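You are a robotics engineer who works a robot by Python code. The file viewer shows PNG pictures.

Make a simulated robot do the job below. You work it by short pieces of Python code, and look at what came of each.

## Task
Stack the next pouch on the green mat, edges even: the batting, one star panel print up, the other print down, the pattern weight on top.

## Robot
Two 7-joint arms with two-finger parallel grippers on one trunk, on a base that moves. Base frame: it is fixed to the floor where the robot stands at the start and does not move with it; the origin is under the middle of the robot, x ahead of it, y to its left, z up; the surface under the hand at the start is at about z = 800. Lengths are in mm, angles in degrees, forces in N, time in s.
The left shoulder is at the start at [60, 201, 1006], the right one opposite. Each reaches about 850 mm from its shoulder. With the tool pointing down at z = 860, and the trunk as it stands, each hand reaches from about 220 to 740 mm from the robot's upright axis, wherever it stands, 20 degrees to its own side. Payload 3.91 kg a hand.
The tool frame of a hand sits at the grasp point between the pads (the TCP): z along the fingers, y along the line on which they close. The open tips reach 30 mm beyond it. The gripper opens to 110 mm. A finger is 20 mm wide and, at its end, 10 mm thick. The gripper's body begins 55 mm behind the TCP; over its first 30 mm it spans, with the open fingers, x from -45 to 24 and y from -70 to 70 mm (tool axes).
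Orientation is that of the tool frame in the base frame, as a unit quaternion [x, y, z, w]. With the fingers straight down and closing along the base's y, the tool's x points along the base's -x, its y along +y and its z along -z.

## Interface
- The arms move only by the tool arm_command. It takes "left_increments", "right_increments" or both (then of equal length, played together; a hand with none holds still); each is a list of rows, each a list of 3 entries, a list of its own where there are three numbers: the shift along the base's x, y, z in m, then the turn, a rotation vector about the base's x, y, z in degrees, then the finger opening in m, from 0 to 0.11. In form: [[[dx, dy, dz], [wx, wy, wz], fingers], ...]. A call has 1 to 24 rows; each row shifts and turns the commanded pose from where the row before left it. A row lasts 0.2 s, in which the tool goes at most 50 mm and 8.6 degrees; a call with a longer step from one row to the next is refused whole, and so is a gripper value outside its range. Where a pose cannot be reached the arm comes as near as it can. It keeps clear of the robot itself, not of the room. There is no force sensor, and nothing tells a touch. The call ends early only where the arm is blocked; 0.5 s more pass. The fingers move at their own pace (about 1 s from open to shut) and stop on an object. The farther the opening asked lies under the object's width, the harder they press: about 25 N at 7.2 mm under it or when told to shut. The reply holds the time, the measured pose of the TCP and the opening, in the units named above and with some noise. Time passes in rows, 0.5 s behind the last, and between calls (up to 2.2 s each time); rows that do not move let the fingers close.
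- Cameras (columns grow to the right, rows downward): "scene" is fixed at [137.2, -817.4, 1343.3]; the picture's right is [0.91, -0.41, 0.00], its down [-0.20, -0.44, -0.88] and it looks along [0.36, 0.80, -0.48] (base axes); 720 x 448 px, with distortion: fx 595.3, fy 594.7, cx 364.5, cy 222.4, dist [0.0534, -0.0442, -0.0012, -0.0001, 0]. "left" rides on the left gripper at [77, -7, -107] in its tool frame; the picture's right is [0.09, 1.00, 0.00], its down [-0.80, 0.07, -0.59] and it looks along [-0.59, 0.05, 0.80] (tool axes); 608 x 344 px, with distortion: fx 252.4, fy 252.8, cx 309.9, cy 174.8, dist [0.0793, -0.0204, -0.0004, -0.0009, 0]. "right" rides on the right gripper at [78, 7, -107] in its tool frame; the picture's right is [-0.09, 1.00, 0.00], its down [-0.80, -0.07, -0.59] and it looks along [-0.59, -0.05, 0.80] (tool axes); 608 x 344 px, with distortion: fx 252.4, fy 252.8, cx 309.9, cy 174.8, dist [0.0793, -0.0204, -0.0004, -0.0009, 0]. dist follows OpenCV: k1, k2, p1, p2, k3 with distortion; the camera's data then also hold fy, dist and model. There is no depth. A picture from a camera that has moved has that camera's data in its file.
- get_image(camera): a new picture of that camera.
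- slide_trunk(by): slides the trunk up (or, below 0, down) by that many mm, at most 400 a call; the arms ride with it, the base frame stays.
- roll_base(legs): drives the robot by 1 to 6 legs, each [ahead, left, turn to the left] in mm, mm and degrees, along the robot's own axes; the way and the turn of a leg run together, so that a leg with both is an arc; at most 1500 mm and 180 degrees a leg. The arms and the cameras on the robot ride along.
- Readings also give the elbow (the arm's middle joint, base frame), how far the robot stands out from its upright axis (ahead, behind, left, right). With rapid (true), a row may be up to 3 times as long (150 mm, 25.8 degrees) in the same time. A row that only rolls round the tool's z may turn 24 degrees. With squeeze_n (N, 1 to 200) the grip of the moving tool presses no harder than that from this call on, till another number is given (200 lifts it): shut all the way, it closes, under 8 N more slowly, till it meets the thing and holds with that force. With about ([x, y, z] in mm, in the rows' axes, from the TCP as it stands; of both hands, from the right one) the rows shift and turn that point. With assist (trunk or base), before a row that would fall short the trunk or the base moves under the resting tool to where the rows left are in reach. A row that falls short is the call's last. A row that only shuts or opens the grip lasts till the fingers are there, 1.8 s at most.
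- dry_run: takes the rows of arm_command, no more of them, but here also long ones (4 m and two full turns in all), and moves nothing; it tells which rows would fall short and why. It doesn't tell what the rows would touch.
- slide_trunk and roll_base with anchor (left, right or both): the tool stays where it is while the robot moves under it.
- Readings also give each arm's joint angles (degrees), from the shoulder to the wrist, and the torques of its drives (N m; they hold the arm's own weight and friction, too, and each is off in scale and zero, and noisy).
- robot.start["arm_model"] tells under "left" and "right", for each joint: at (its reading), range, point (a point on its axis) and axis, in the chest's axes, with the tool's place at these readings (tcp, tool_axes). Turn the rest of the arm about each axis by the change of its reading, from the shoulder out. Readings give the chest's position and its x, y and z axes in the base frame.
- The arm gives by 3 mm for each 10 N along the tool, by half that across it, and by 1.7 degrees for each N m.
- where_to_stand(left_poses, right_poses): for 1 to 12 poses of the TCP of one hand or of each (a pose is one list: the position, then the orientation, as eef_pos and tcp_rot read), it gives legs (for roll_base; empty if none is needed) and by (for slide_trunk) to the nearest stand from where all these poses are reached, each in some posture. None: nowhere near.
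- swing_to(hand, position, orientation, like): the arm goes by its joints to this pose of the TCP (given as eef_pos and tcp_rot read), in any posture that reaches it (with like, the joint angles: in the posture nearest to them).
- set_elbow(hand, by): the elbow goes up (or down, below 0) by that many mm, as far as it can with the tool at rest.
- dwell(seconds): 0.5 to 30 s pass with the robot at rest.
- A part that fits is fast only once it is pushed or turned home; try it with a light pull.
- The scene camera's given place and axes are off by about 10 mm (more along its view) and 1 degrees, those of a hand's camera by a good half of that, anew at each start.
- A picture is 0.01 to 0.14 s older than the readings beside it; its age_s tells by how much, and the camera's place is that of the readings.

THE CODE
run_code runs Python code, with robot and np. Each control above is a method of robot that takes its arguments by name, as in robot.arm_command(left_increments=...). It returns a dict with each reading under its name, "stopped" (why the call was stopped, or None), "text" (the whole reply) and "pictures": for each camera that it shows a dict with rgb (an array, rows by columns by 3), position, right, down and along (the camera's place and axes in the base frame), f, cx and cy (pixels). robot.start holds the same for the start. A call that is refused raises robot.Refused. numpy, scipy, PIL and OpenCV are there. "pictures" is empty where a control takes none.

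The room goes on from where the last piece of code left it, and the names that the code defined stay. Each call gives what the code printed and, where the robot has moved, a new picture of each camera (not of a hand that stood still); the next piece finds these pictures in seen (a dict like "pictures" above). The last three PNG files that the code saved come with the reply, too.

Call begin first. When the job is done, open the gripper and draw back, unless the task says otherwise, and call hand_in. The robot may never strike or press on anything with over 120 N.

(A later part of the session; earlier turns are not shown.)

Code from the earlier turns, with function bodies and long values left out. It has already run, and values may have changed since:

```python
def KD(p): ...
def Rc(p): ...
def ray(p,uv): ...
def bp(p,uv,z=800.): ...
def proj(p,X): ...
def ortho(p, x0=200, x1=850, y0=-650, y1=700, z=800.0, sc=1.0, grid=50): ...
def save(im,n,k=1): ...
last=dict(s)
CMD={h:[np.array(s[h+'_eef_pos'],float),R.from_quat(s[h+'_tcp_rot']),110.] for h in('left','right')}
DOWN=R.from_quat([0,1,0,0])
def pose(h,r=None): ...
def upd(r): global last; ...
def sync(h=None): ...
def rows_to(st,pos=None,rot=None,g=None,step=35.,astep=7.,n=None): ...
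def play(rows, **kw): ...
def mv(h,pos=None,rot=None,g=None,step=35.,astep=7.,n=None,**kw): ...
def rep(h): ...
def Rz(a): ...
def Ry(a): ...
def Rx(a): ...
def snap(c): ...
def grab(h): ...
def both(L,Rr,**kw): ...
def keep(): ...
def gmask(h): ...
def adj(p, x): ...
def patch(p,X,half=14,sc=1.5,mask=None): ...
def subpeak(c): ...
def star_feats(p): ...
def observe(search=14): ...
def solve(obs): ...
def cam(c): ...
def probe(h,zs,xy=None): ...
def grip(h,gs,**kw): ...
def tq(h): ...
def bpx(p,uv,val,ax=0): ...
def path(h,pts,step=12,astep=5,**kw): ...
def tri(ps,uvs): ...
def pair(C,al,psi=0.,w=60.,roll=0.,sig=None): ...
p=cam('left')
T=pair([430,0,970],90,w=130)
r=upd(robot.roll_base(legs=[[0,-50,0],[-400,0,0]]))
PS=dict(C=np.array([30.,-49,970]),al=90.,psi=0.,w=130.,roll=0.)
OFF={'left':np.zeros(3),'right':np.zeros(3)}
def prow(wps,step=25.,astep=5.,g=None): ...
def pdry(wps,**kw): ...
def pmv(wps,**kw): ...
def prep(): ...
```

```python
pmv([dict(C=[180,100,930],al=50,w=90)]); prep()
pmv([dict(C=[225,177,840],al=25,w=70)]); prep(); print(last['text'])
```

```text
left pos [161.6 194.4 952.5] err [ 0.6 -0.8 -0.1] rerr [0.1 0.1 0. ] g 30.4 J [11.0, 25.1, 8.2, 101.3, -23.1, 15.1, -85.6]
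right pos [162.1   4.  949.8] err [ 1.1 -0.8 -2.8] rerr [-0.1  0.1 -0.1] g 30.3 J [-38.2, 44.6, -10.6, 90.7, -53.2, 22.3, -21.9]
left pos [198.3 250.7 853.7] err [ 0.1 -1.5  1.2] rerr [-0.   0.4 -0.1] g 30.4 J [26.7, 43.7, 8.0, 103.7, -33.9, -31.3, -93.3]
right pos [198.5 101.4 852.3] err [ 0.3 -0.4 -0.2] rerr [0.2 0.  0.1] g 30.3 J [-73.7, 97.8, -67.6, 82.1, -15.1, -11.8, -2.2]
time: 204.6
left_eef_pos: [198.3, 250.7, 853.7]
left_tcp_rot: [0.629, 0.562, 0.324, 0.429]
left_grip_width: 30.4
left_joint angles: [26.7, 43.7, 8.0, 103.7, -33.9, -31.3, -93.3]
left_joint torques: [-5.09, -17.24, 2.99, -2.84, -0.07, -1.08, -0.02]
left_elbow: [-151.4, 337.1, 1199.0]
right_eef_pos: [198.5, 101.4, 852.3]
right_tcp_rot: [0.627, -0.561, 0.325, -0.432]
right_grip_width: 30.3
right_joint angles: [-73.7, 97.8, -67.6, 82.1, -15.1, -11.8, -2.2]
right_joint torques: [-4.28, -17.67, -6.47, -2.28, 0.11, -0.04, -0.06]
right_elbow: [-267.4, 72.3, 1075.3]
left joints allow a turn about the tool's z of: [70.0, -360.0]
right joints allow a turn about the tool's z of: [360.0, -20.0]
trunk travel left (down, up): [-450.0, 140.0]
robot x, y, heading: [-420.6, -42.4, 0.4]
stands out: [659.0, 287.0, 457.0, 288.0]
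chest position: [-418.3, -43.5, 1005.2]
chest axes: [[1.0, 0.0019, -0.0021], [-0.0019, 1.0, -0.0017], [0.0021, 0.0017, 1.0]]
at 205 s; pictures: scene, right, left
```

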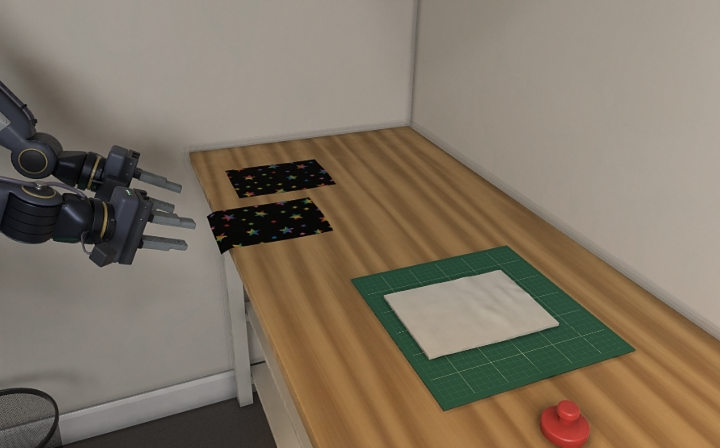

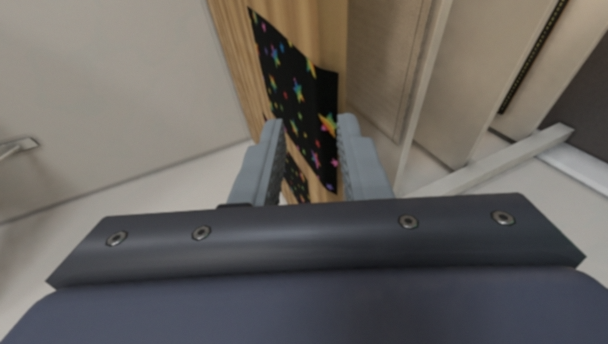

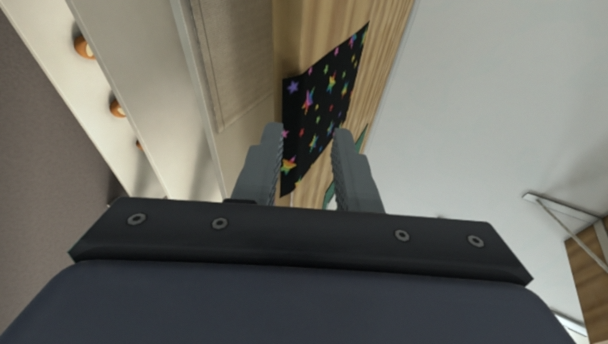

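```python
pmv([dict(C=[250,177,800],al=20,w=62)],step=15); prep(); print(last['right_elbow'])
pl,pr=cam('left'),cam('right')
save(np.hstack([pl['rgb'][0:220,200:420],pr['rgb'][0:220,200:420]]),'a',3)
save(cam('scene')['rgb'][150:300,60:360],'b',4)
```

```text
left pos [220.2 243.4 810.5] err [-2.  -0.8  0.4] rerr [ 0.2  0.6 -0.1] g 30.4 J [26.3, 53.6, 6.8, 97.9, -33.5, -39.7, -96.4]
right pos [222.1 109.5 809.8] err [-0.1 -0.3 -0.3] rerr [0.3 0.2 0. ] g 30.3 J [-65.3, 98.4, -56.3, 73.9, 41.5, -17.4, -66.3]
[-220.1, 58.6, 1062.2]
at 207 s; pictures: scene, right, left, a.png, b.png
```

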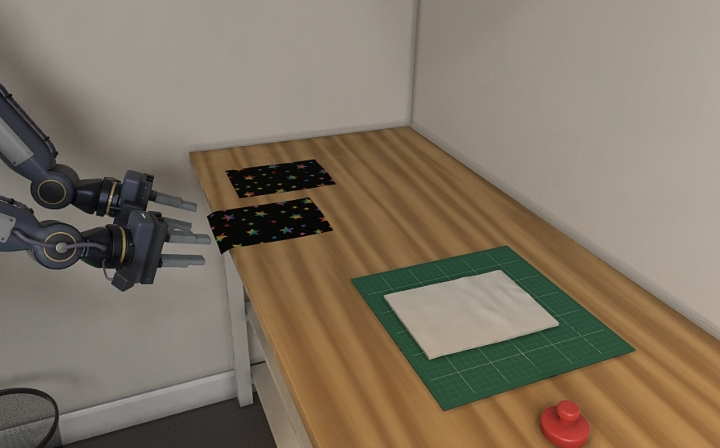

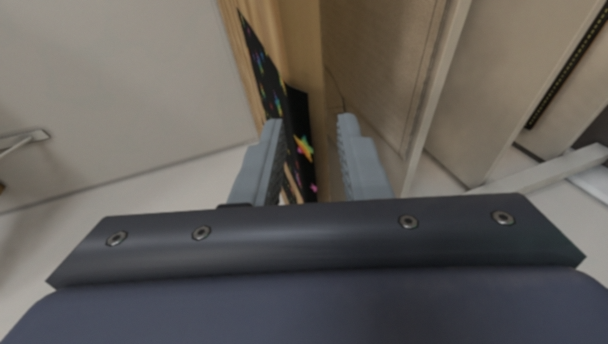

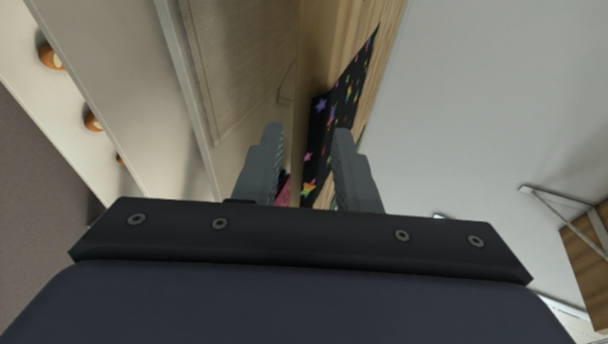

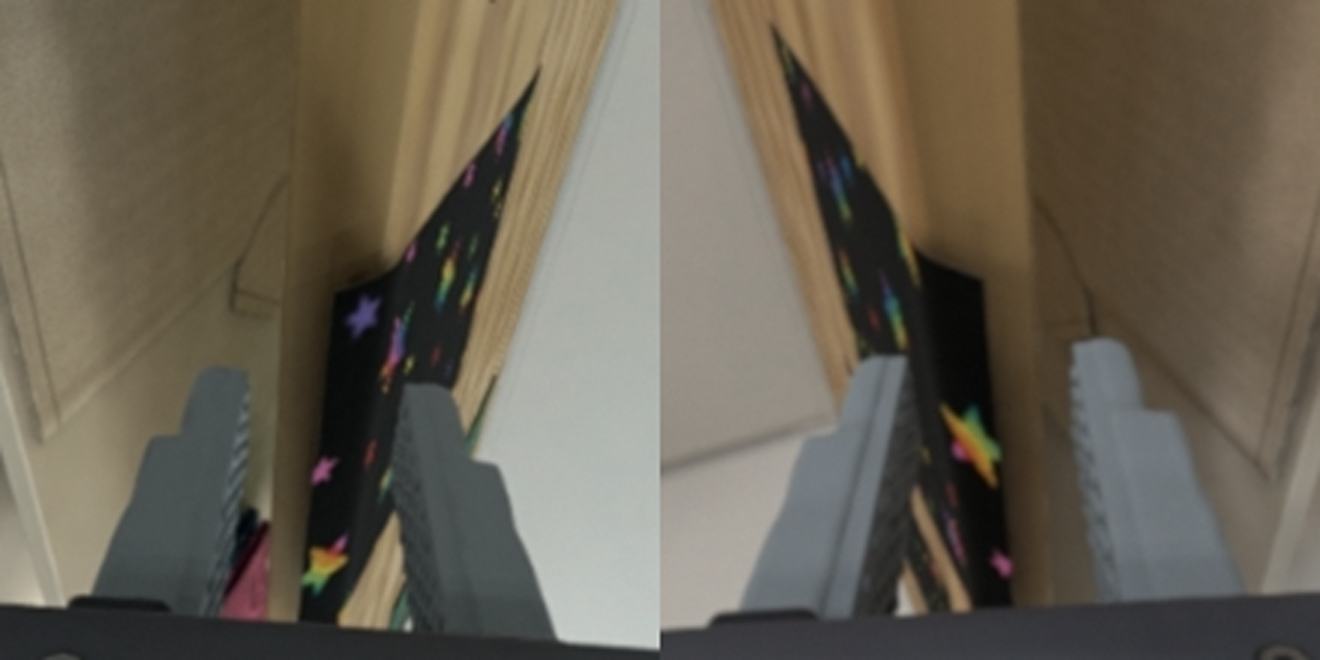

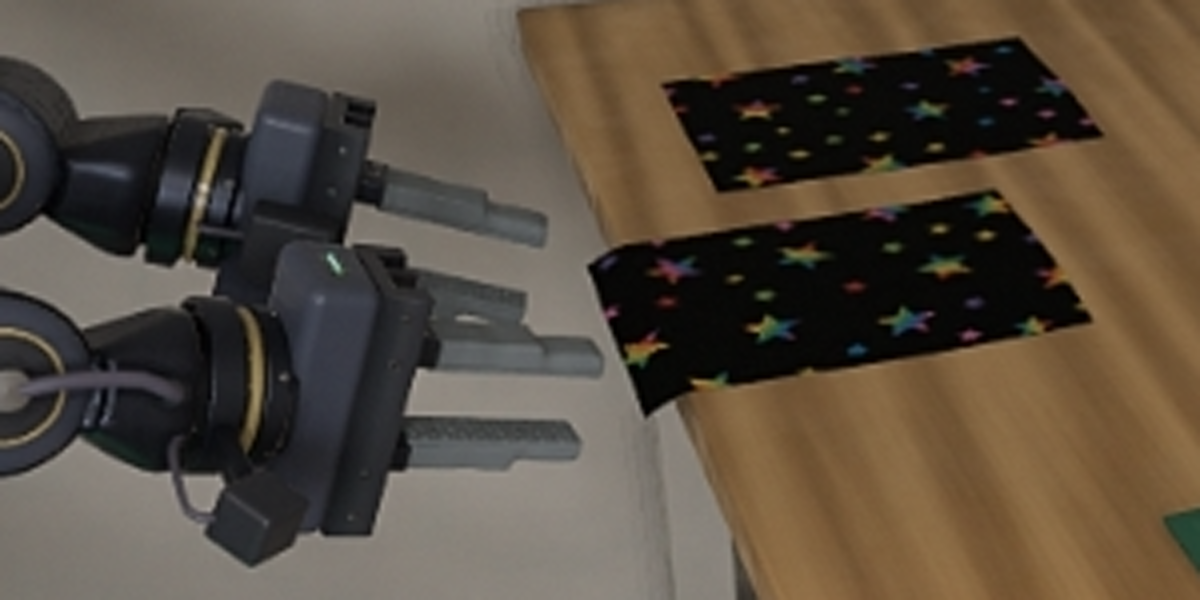

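```python
ps=cam('scene')
def U(x,y,k,x0,y0): return (x0+(x+.5)/k-.5,y0+(y+.5)/k-.5)
print('nearL',tri([pl,ps],[U(334,293,3,200,0),U(588,266,4,60,150)]))
print('nearR',tri([pr,ps],[U(984-660,281,3,200,0),U(646,416,4,60,150)]))
print('farL',tri([pl,ps],[U(541,65,3,200,0),U(996,189,4,60,150)]))
print('farR',tri([pr,ps],[U(771-660,22,3,200,0),U(1093,322,4,60,150)]))
pdry([dict(C=[288,177,801],al=20),dict(C=[300,177,830],al=25),dict(C=[330,177,950],al=45),dict(C=[330,177,1030],al=50)],step=25,astep=6)
```

```text
nearL (array([275.4, 250.3, 793.7]), [0.3, 0.3])
nearR (array([274. , 104.3, 790.9]), [1.2, 1.2])
farL (array([480.6, 247.3, 801.2]), [0.1, 0.1])
farR (array([479. , 100.8, 798.9]), [0.9, 0.9])
13 right hand would fall short: row 13 (row 13: joint 4 at its end (1 is at the shoulder); short by 17.0 mm and 1.0 degrees; the last pose is in reach with the trunk moved by 50.0 mm; with assist the robot looks for a place from which the rows are in reach)
at 207 s; pictures: scene
```

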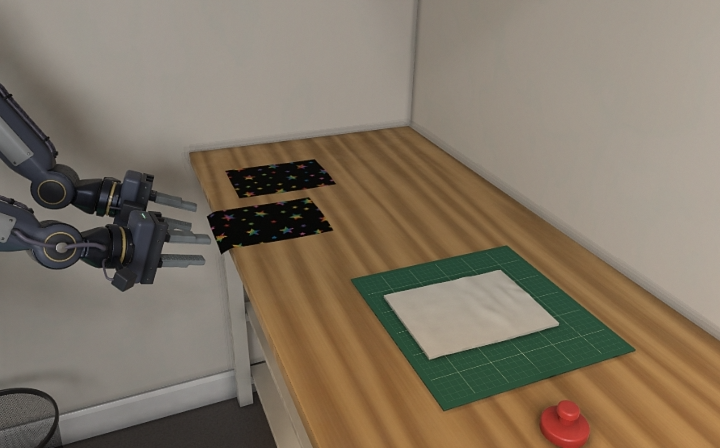

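```python
pmv([dict(C=[235,177,800])],step=15)
r=upd(robot.roll_base(legs=[[80,0,0]],anchor='both')); print(r['robot x, y, heading']); sync(); prep()
pmv([dict(C=[235,177,800])]); prep()
pmv([dict(C=[260,177,850],al=25)],step=15); prep()
pmv([dict(C=[300,177,900],al=35)],step=15); prep()
pmv([dict(C=[330,177,960],al=45)],step=15); prep()
pdry([dict(C=[350,177,1030],al=48),dict(C=[400,-40,1030],al=48)]); print(last['right_elbow'],last['left_elbow'])
```

```text
[-358.9, -44.5, 0.1]
left pos [206.1 242.6 813.2] err [0. 0. 0.] rerr [0. 0. 0.] g 30.4 J [30.6, 48.4, 5.5, 113.8, -34.1, -50.0, -100.9]
right pos [206.6 108.8 811.1] err [0. 0. 0.] rerr [0. 0. 0.] g 30.3 J [-77.1, 96.2, -52.5, 89.5, 43.4, -23.0, -63.4]
left pos [206.  244.4 810.6] err [-1.2  0.2  0.5] rerr [ 0.2 -0.1  0. ] g 30.4 J [31.0, 49.3, 5.4, 113.3, -34.7, -51.1, -101.1]
right pos [206.7 110.4 809. ] err [-0.5  0.6 -1.1] rerr [0.3 0.2 0. ] g 30.3 J [-77.0, 96.4, -52.6, 89.1, 43.7, -22.7, -63.5]
left pos [232.9 244.  861.7] err [-0.3 -0.2 -0.8] rerr [ 0.1 -0.4  0. ] g 30.4 J [26.6, 40.3, 7.0, 110.6, -32.4, -35.3, -95.1]
right pos [233.7 110.3 861.2] err [ 0.5  0.5 -1.3] rerr [ 0.   0.1 -0.1] g 30.3 J [-73.0, 86.2, -53.1, 86.5, 35.4, -13.5, -65.9]
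left pos [275.5 246.3 917.3] err [-0.3  2.1  0.4] rerr [-0.1 -0.3  0.1] g 30.4 J [25.5, 34.9, 14.8, 98.8, -36.1, -7.1, -85.1]
right pos [275.9 109.3 916.1] err [ 0.1 -0.5 -0.8] rerr [ 0.1 -0.  -0.2] g 30.3 J [-65.1, 76.6, -52.2, 75.0, 28.7, 6.1, -69.9]
left pos [310.5 244.7 980.7] err [ 1.4  0.5 -0.2] rerr [-0.2 -0.1  0.1] g 30.4 J [27.2, 35.5, 28.1, 81.8, -33.9, 23.6, -86.5]
right pos [309.3 108.7 980.9] err [ 0.2 -1.1  0. ] rerr [-0.1 -0.1 -0.2] g 30.3 J [-57.4, 72.2, -52.1, 56.6, 25.4, 31.4, -70.6]
12 every row is in reach
[-123.5, -28.0, 1197.2] [-125.7, 337.7, 1233.8]
at 215 s; pictures: scene, right, left
```

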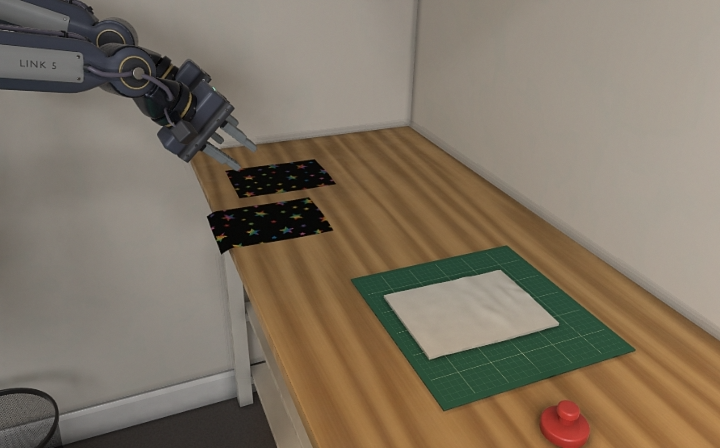

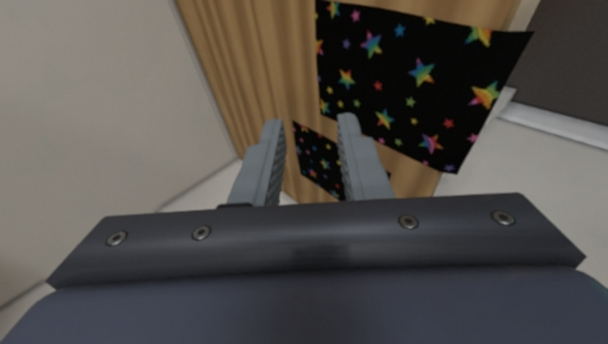

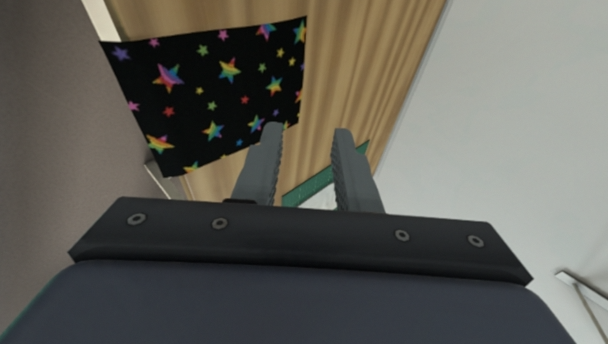

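```python
pmv([dict(C=[300,177,900],al=35),dict(C=[255,177,850],al=25),dict(C=[245,177,797],al=20)],step=15); prep()
pmv([dict(C=[286,177,797],al=20,psi=-0.7)],step=6); prep()
pl,pr=cam('left'),cam('right')
save(np.hstack([pl['rgb'][0:220,200:420],pr['rgb'][0:220,200:420]]),'a',3)
save(cam('scene')['rgb'][150:300,60:360],'b',4)
```

```text
left pos [217.2 244.7 805.2] err [-0.   0.5 -1.9] rerr [ 0.1 -0.2  0. ] g 30.4 J [29.3, 50.5, 3.9, 111.0, -34.9, -50.9, -99.2]
right pos [217.1 109.  807.1] err [-0.1 -0.8 -0. ] rerr [0.1 0.  0. ] g 30.3 J [-75.8, 97.6, -53.6, 87.3, 43.0, -22.3, -62.6]
left pos [260.1 245.6 807.1] err [ 1.   1.1 -0. ] rerr [-0.1 -0.1  0.2] g 30.4 J [27.2, 52.8, 4.7, 102.7, -35.5, -44.9, -96.0]
right pos [256.8 109.3 805.5] err [-0.6 -0.8 -1.6] rerr [-0.   0.1  0.1] g 30.3 J [-70.2, 99.1, -56.2, 79.6, 42.8, -18.9, -63.9]
at 220 s; pictures: scene, right, left, a.png, b.png
```

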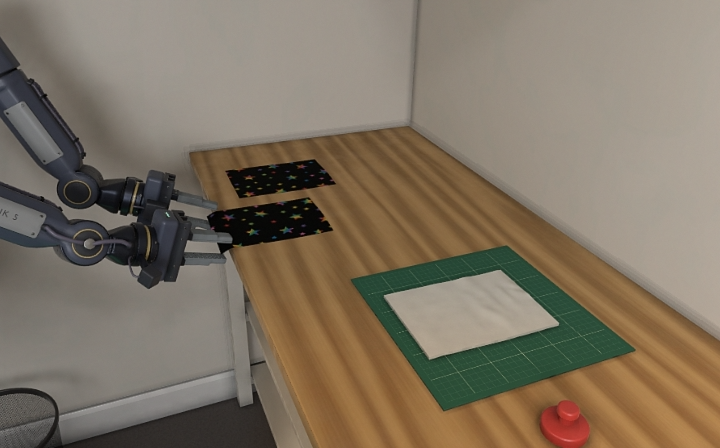

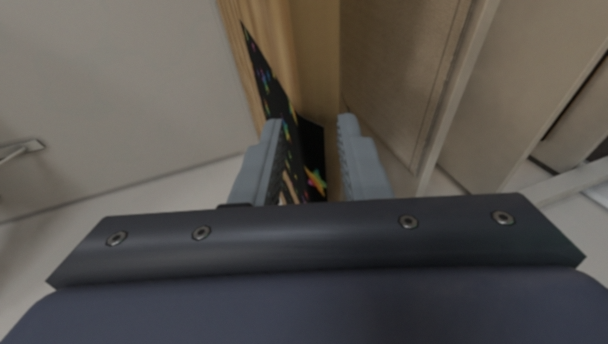

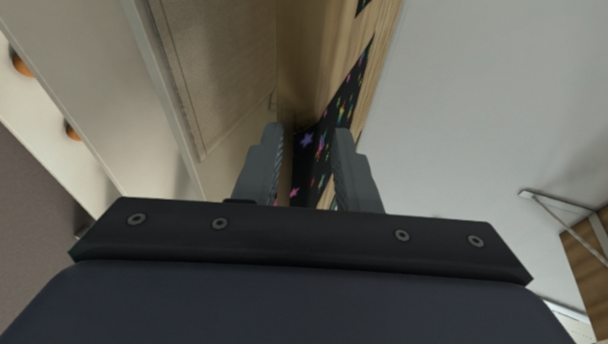

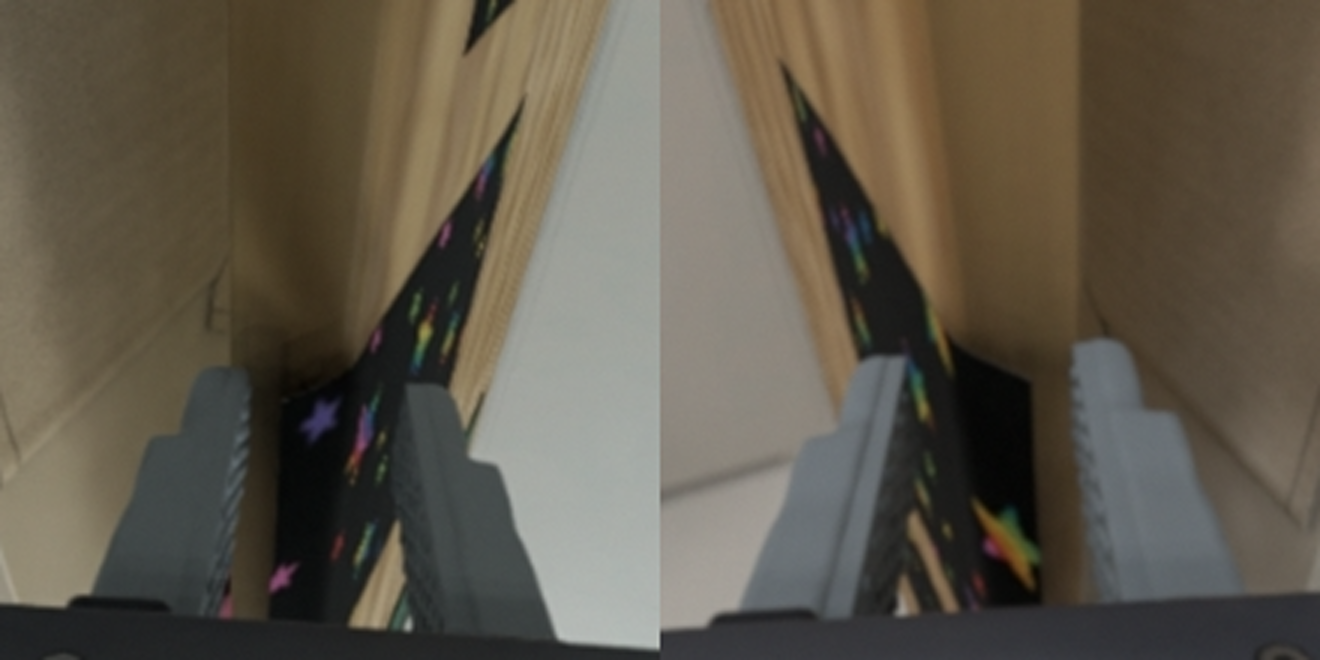

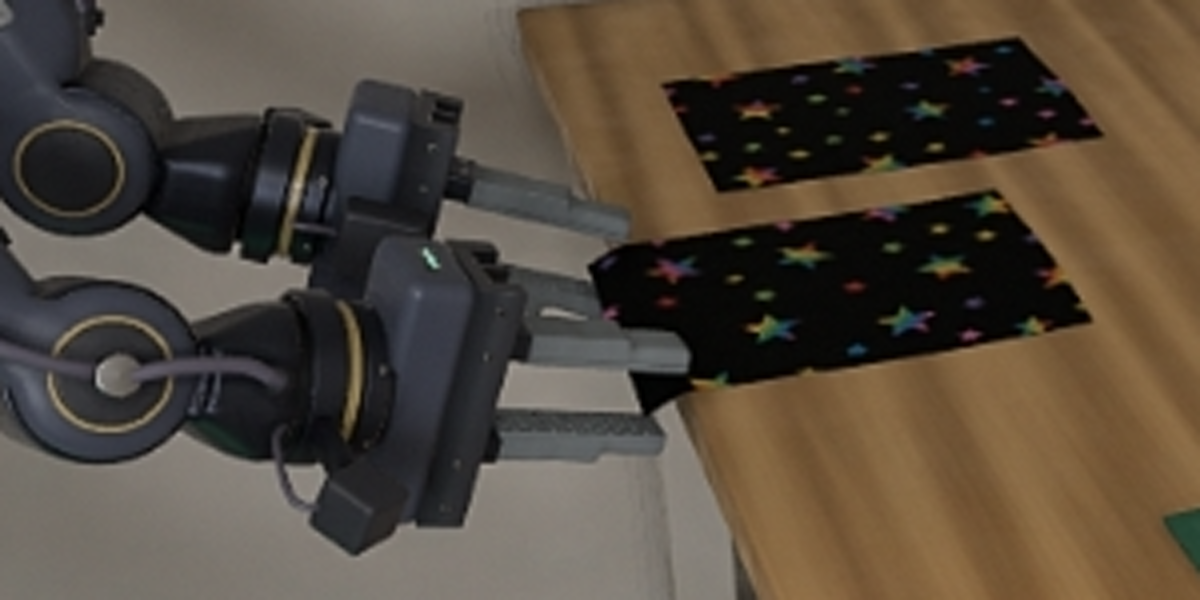

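```python
pmv([dict(C=[289.5,177,800],al=10)],step=4,astep=3); prep()
pmv([dict(C=[288.5,177,814],al=10)],step=3); prep()
pl,pr=cam('left'),cam('right')
save(np.hstack([pl['rgb'][0:220,200:420],pr['rgb'][0:220,200:420]]),'a',3)
save(cam('scene')['rgb'][150:300,60:360],'b',4)
```

```text
left pos [261.8 245.  804.6] err [ 0.6  0.4 -0.5] rerr [0.1 0.4 0.2] g 30.4 J [30.7, 58.1, 6.6, 101.2, -38.3, -56.7, -100.2]
right pos [260.2 109.  805. ] err [ 0.6 -1.2 -0.1] rerr [-0.1  0.  -0.2] g 30.3 J [-63.7, 96.4, -43.6, 77.8, 53.2, -38.3, -86.0]
left pos [259.8 245.2 819.2] err [-0.4  0.6  0.1] rerr [0.1 0.4 0.2] g 30.4 J [31.2, 56.0, 8.0, 102.6, -38.0, -55.4, -100.7]
right pos [258.5 109.1 819. ] err [-0.1 -1.1 -0.1] rerr [ 0.1  0.1 -0.3] g 30.3 J [-64.5, 94.7, -43.8, 79.1, 52.6, -37.9, -85.7]
at 224 s; pictures: scene, right, left, a.png, b.png
```

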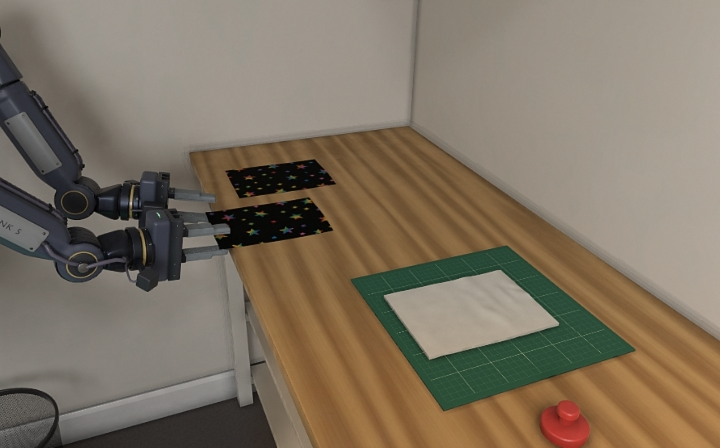

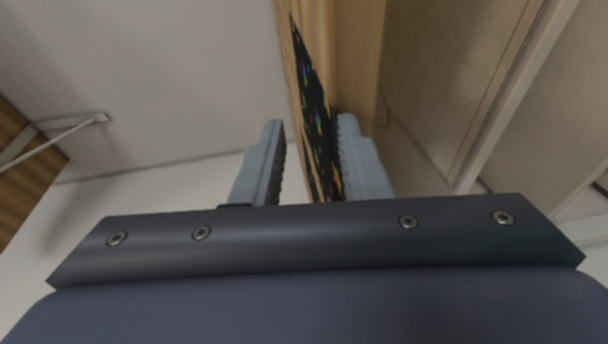

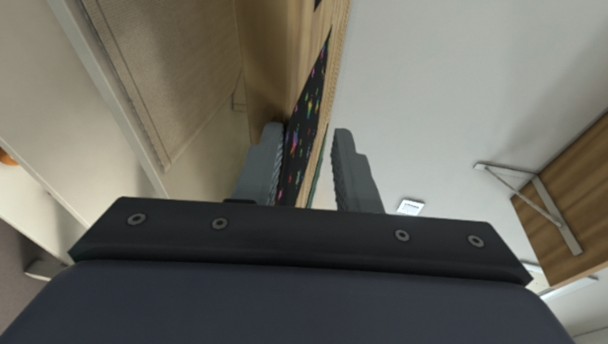

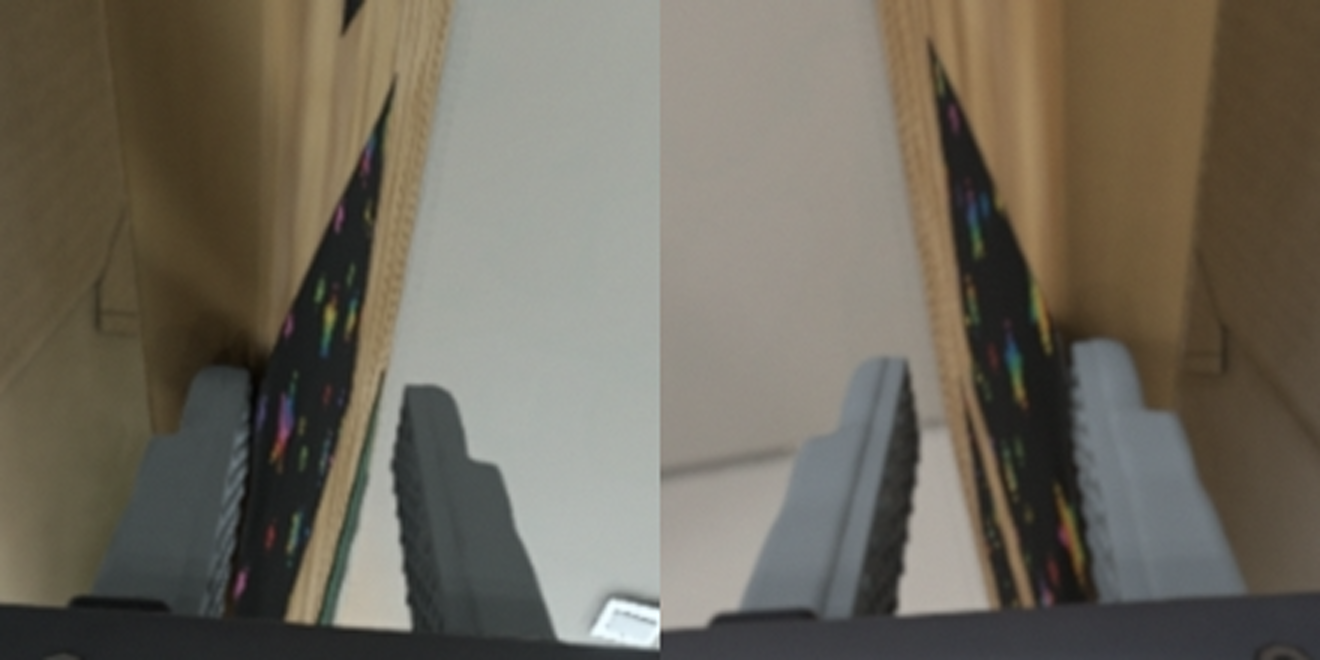

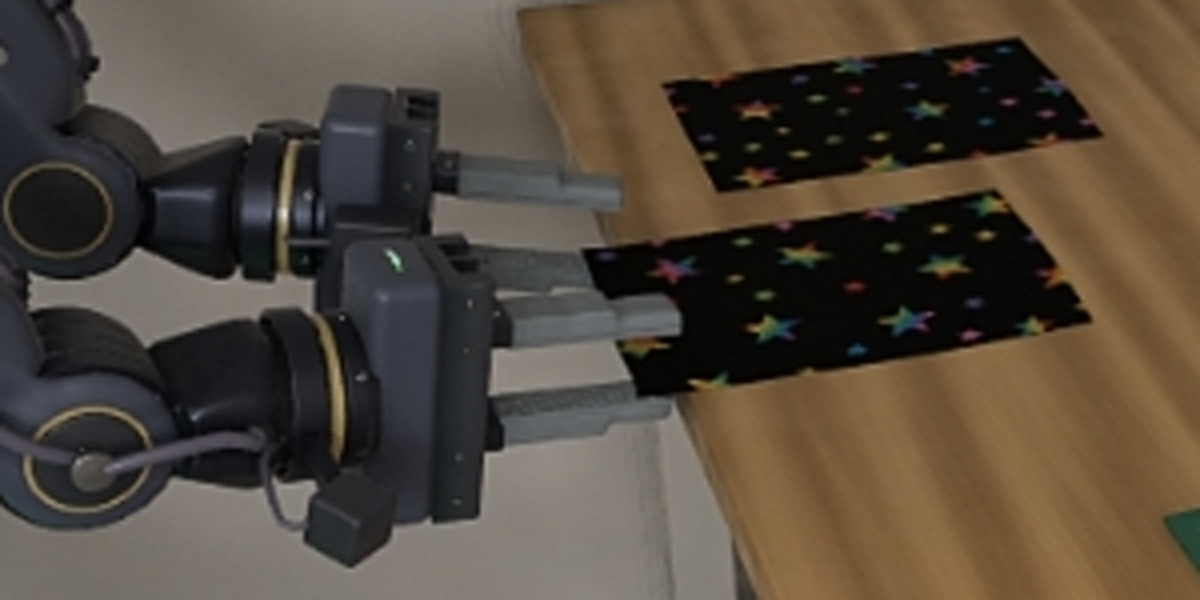

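```python
pmv([dict(C=[288,177,808],g=18,n=2)])
pmv([dict(C=[287.5,177,803],g=7,n=2)])
pmv([dict(C=[287.5,177,801.5],g=0,n=2)]); prep()
pmv([dict(C=[292,177,830],al=15,w=61.3)],step=6); prep()
pl,pr=cam('left'),cam('right')
save(np.hstack([pl['rgb'][0:220,200:420],pr['rgb'][0:220,200:420]]),'a',3)
save(cam('scene')['rgb'][150:300,60:360],'b',4)
```

```text
left pos [260.  244.2 807. ] err [ 0.8 -0.4  0.4] rerr [0.1 0.5 0.1] g 2.0 J [31.6, 57.9, 7.6, 101.7, -38.4, -56.3, -100.7]
right pos [258.  109.8 806.6] err [ 0.4 -0.4 -0. ] rerr [ 0.1  0.1 -0.3] g 1.5 J [-63.9, 96.3, -43.4, 78.0, 53.1, -38.4, -85.8]
left pos [265.  244.2 837.5] err [ 0.7  0.3 -0.1] rerr [-0.1 -0.1  0.2] g 1.9 J [29.1, 51.0, 7.9, 103.7, -35.8, -47.7, -98.2]
right pos [261.7 109.4 837.4] err [-1.  -1.4 -0.2] rerr [ 0.1  0.1 -0.2] g 1.5 J [-64.2, 89.6, -43.7, 80.1, 50.7, -31.0, -87.3]
at 228 s; pictures: scene, right, left, a.png, b.png
```

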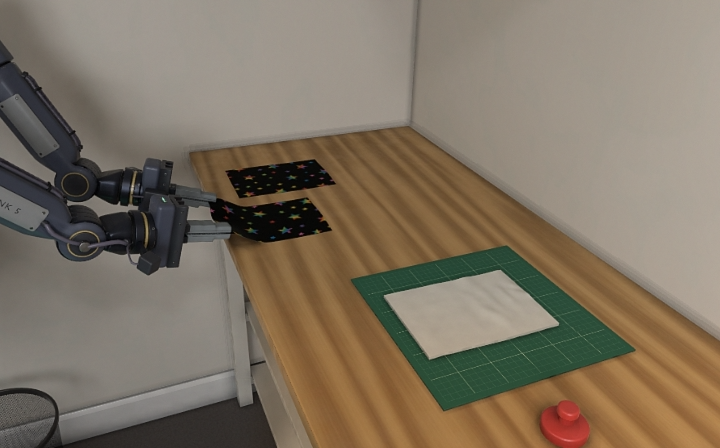

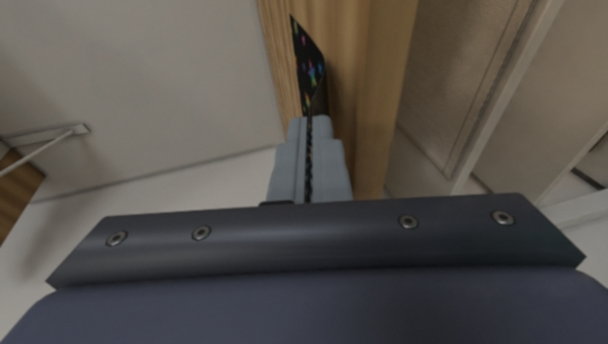

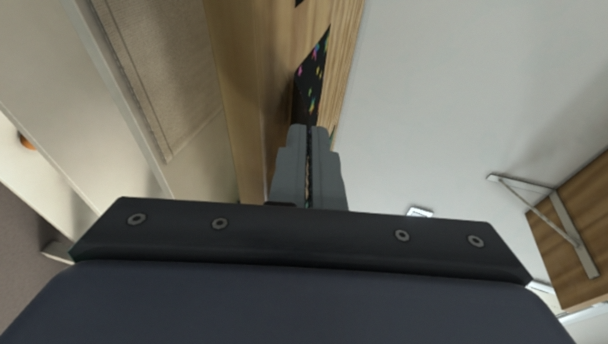

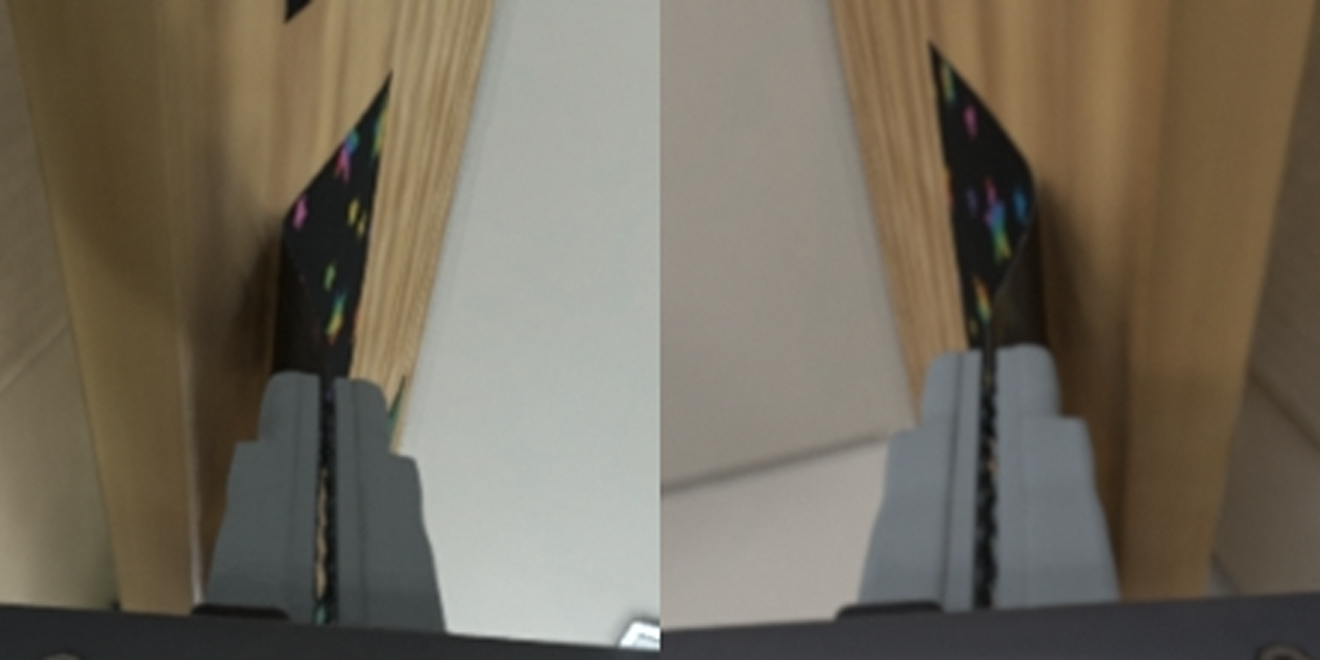

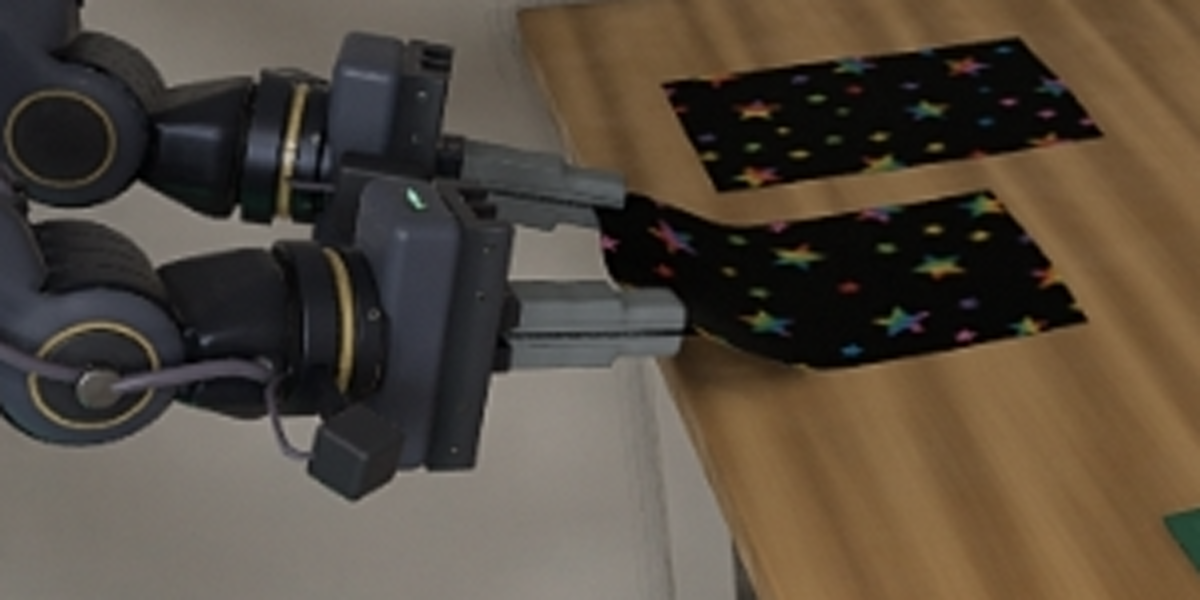

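```python
pmv([dict(C=[298,177,860],al=25),dict(C=[310,177,900],al=35),dict(C=[330,177,960],al=45),dict(C=[350,177,1030],al=48,psi=0)],step=10,astep=3); prep()
save(cam('scene')['rgb'][0:280,100:400],'b',3)
```

```text
left pos [ 330.4  244.7 1052.5] err [0.2 1.2 0.5] rerr [ 0.  -0.  -0.1] g 1.9 J [23.5, 36.1, 32.0, 67.5, -32.5, 41.1, -88.2]
right pos [ 330.1  110.  1050.9] err [-0.1 -0.5 -1.1] rerr [-0.2 -0.4  0.1] g 1.5 J [-54.6, 77.8, -75.1, 38.1, 49.7, 53.3, -76.5]
at 234 s; pictures: scene, right, left, b.png
```

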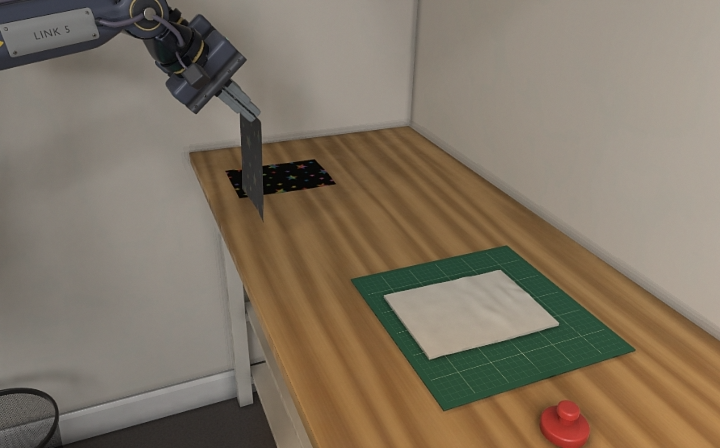

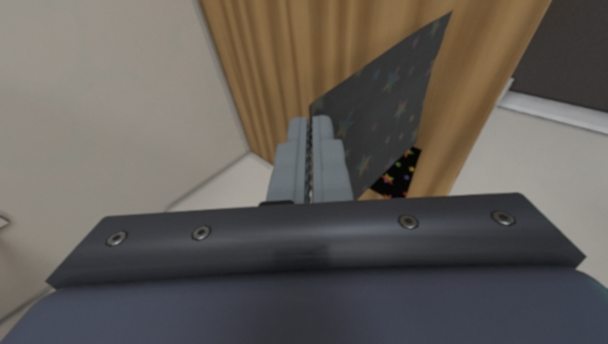

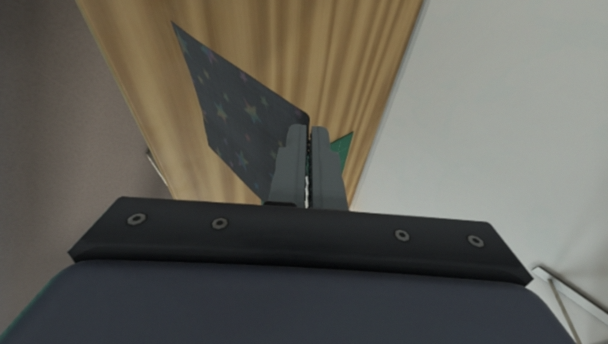

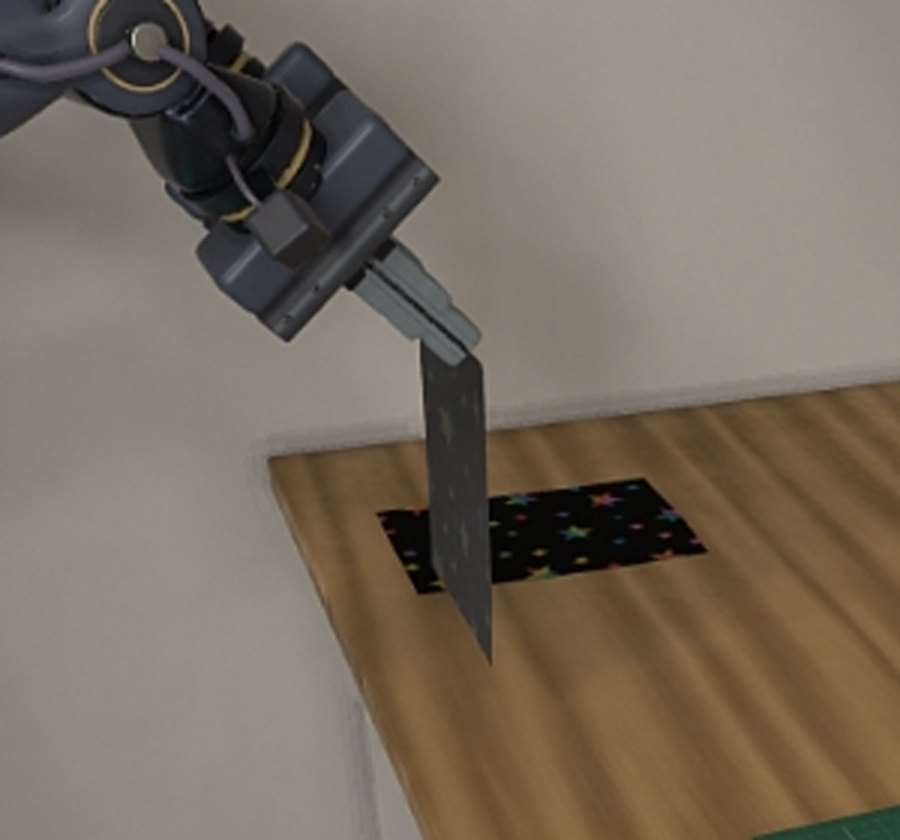

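```python
pmv([dict(C=[330,-44,1035])],step=15); prep(); print(last['right_elbow'],last['left_elbow'])
def resync_pair():
    # after a base move: take the pair's pose from the readings
    sync(); tips={h:CMD[h][0]+CMD[h][1].apply([0,0,30]) for h in CMD}
    PS['C']=(tips['left']+tips['right'])/2; d=tips['left']-tips['right']
    PS['psi']=float(np.degrees(np.arctan2(-d[0],d[1]))); print('pair',PS['C'].round(1),round(PS['psi'],2),np.linalg.norm(d)/2,d)
r=upd(robot.roll_base(legs=[[270,-163,0]])); print(r['robot x, y, heading']); resync_pair(); prep()
```

```text
left pos [ 311.1   24.8 1055.7] err [ 0.9  2.3 -1.3] rerr [0.2 0.  0.1] g 1.9 J [-8.7, 38.5, 17.4, 73.5, -47.9, 39.0, -52.6]
right pos [ 310.2 -109.7 1055.4] err [-0.   0.8 -1.6] rerr [-0.1 -0.3  0.1] g 1.5 J [-53.3, 54.6, -68.4, 74.0, 53.5, 40.6, -114.4]
[-131.3, -103.7, 1264.1] [-90.0, 218.7, 1260.9]
[-90.1, -208.5, 0.1]
pair [ 601.9 -206.5 1033.5] -1.11 62.828319569367956 [  2.43111482 125.62380448   1.52983248]
left pos [ 583.3 -138.5 1056.2] err [0. 0. 0.] rerr [0. 0. 0.] g 1.9 J [-8.7, 38.5, 17.4, 73.5, -47.9, 39.0, -52.7]
right pos [ 580.9 -274.4 1054.7] err [0. 0. 0.] rerr [0. 0. 0.] g 1.5 J [-53.1, 54.7, -68.4, 73.8, 53.3, 41.0, -114.1]
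at 240 s; pictures: scene, right, left
```

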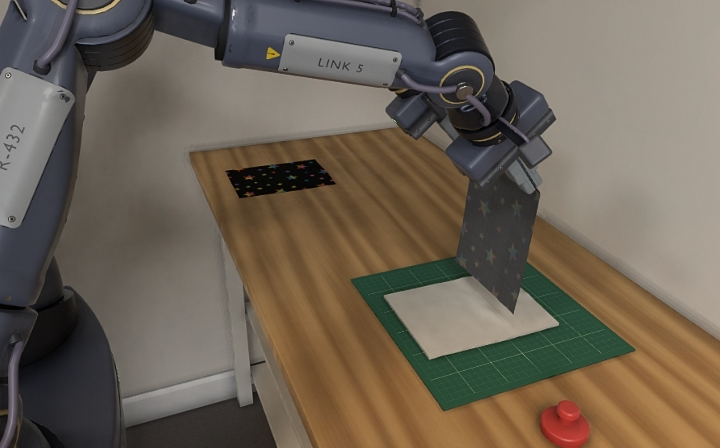

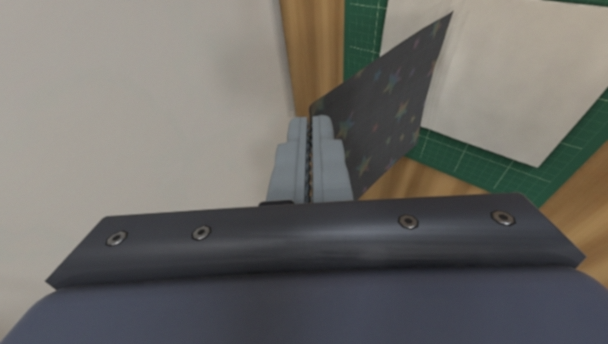

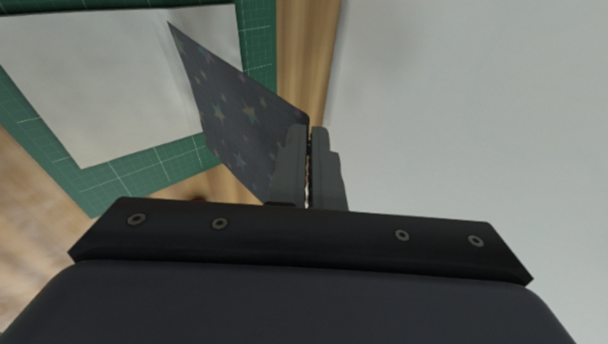

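```python
pdry([dict(C=[682,-209,1015],w=61.5),dict(C=[640,-208,960]),dict(C=[560,-208,880]),dict(C=[488,-207,817],al=48)],step=25)
pmv([dict(C=[682,-209,1018],w=61.5,psi=-1.1)],step=10); upd(robot.dwell(seconds=1.5)); prep()
pl,pr,ps=cam('left'),cam('right'),cam('scene')
save(pl['rgb'][0:220,40:340],'a',4);save(pr['rgb'][0:220,290:590],'b',4);save(ps['rgb'][220:380,360:620],'c',5)
```

```text
16 every row is in reach
left pos [ 661.8 -142.  1038.8] err [-1.7 -0.1 -1.2] rerr [ 0.2 -0.1 -0. ] g 1.9 J [-7.7, 53.5, 20.5, 50.1, -44.8, 44.9, -65.0]
right pos [ 661.6 -274.8 1040.1] err [0.6 0.5 0.1] rerr [-0.   0.   0.3] g 1.5 J [-38.6, 64.0, -64.9, 50.8, 52.4, 46.9, -105.8]
at 245 s; pictures: scene, right, left, a.png, b.png, c.png
```

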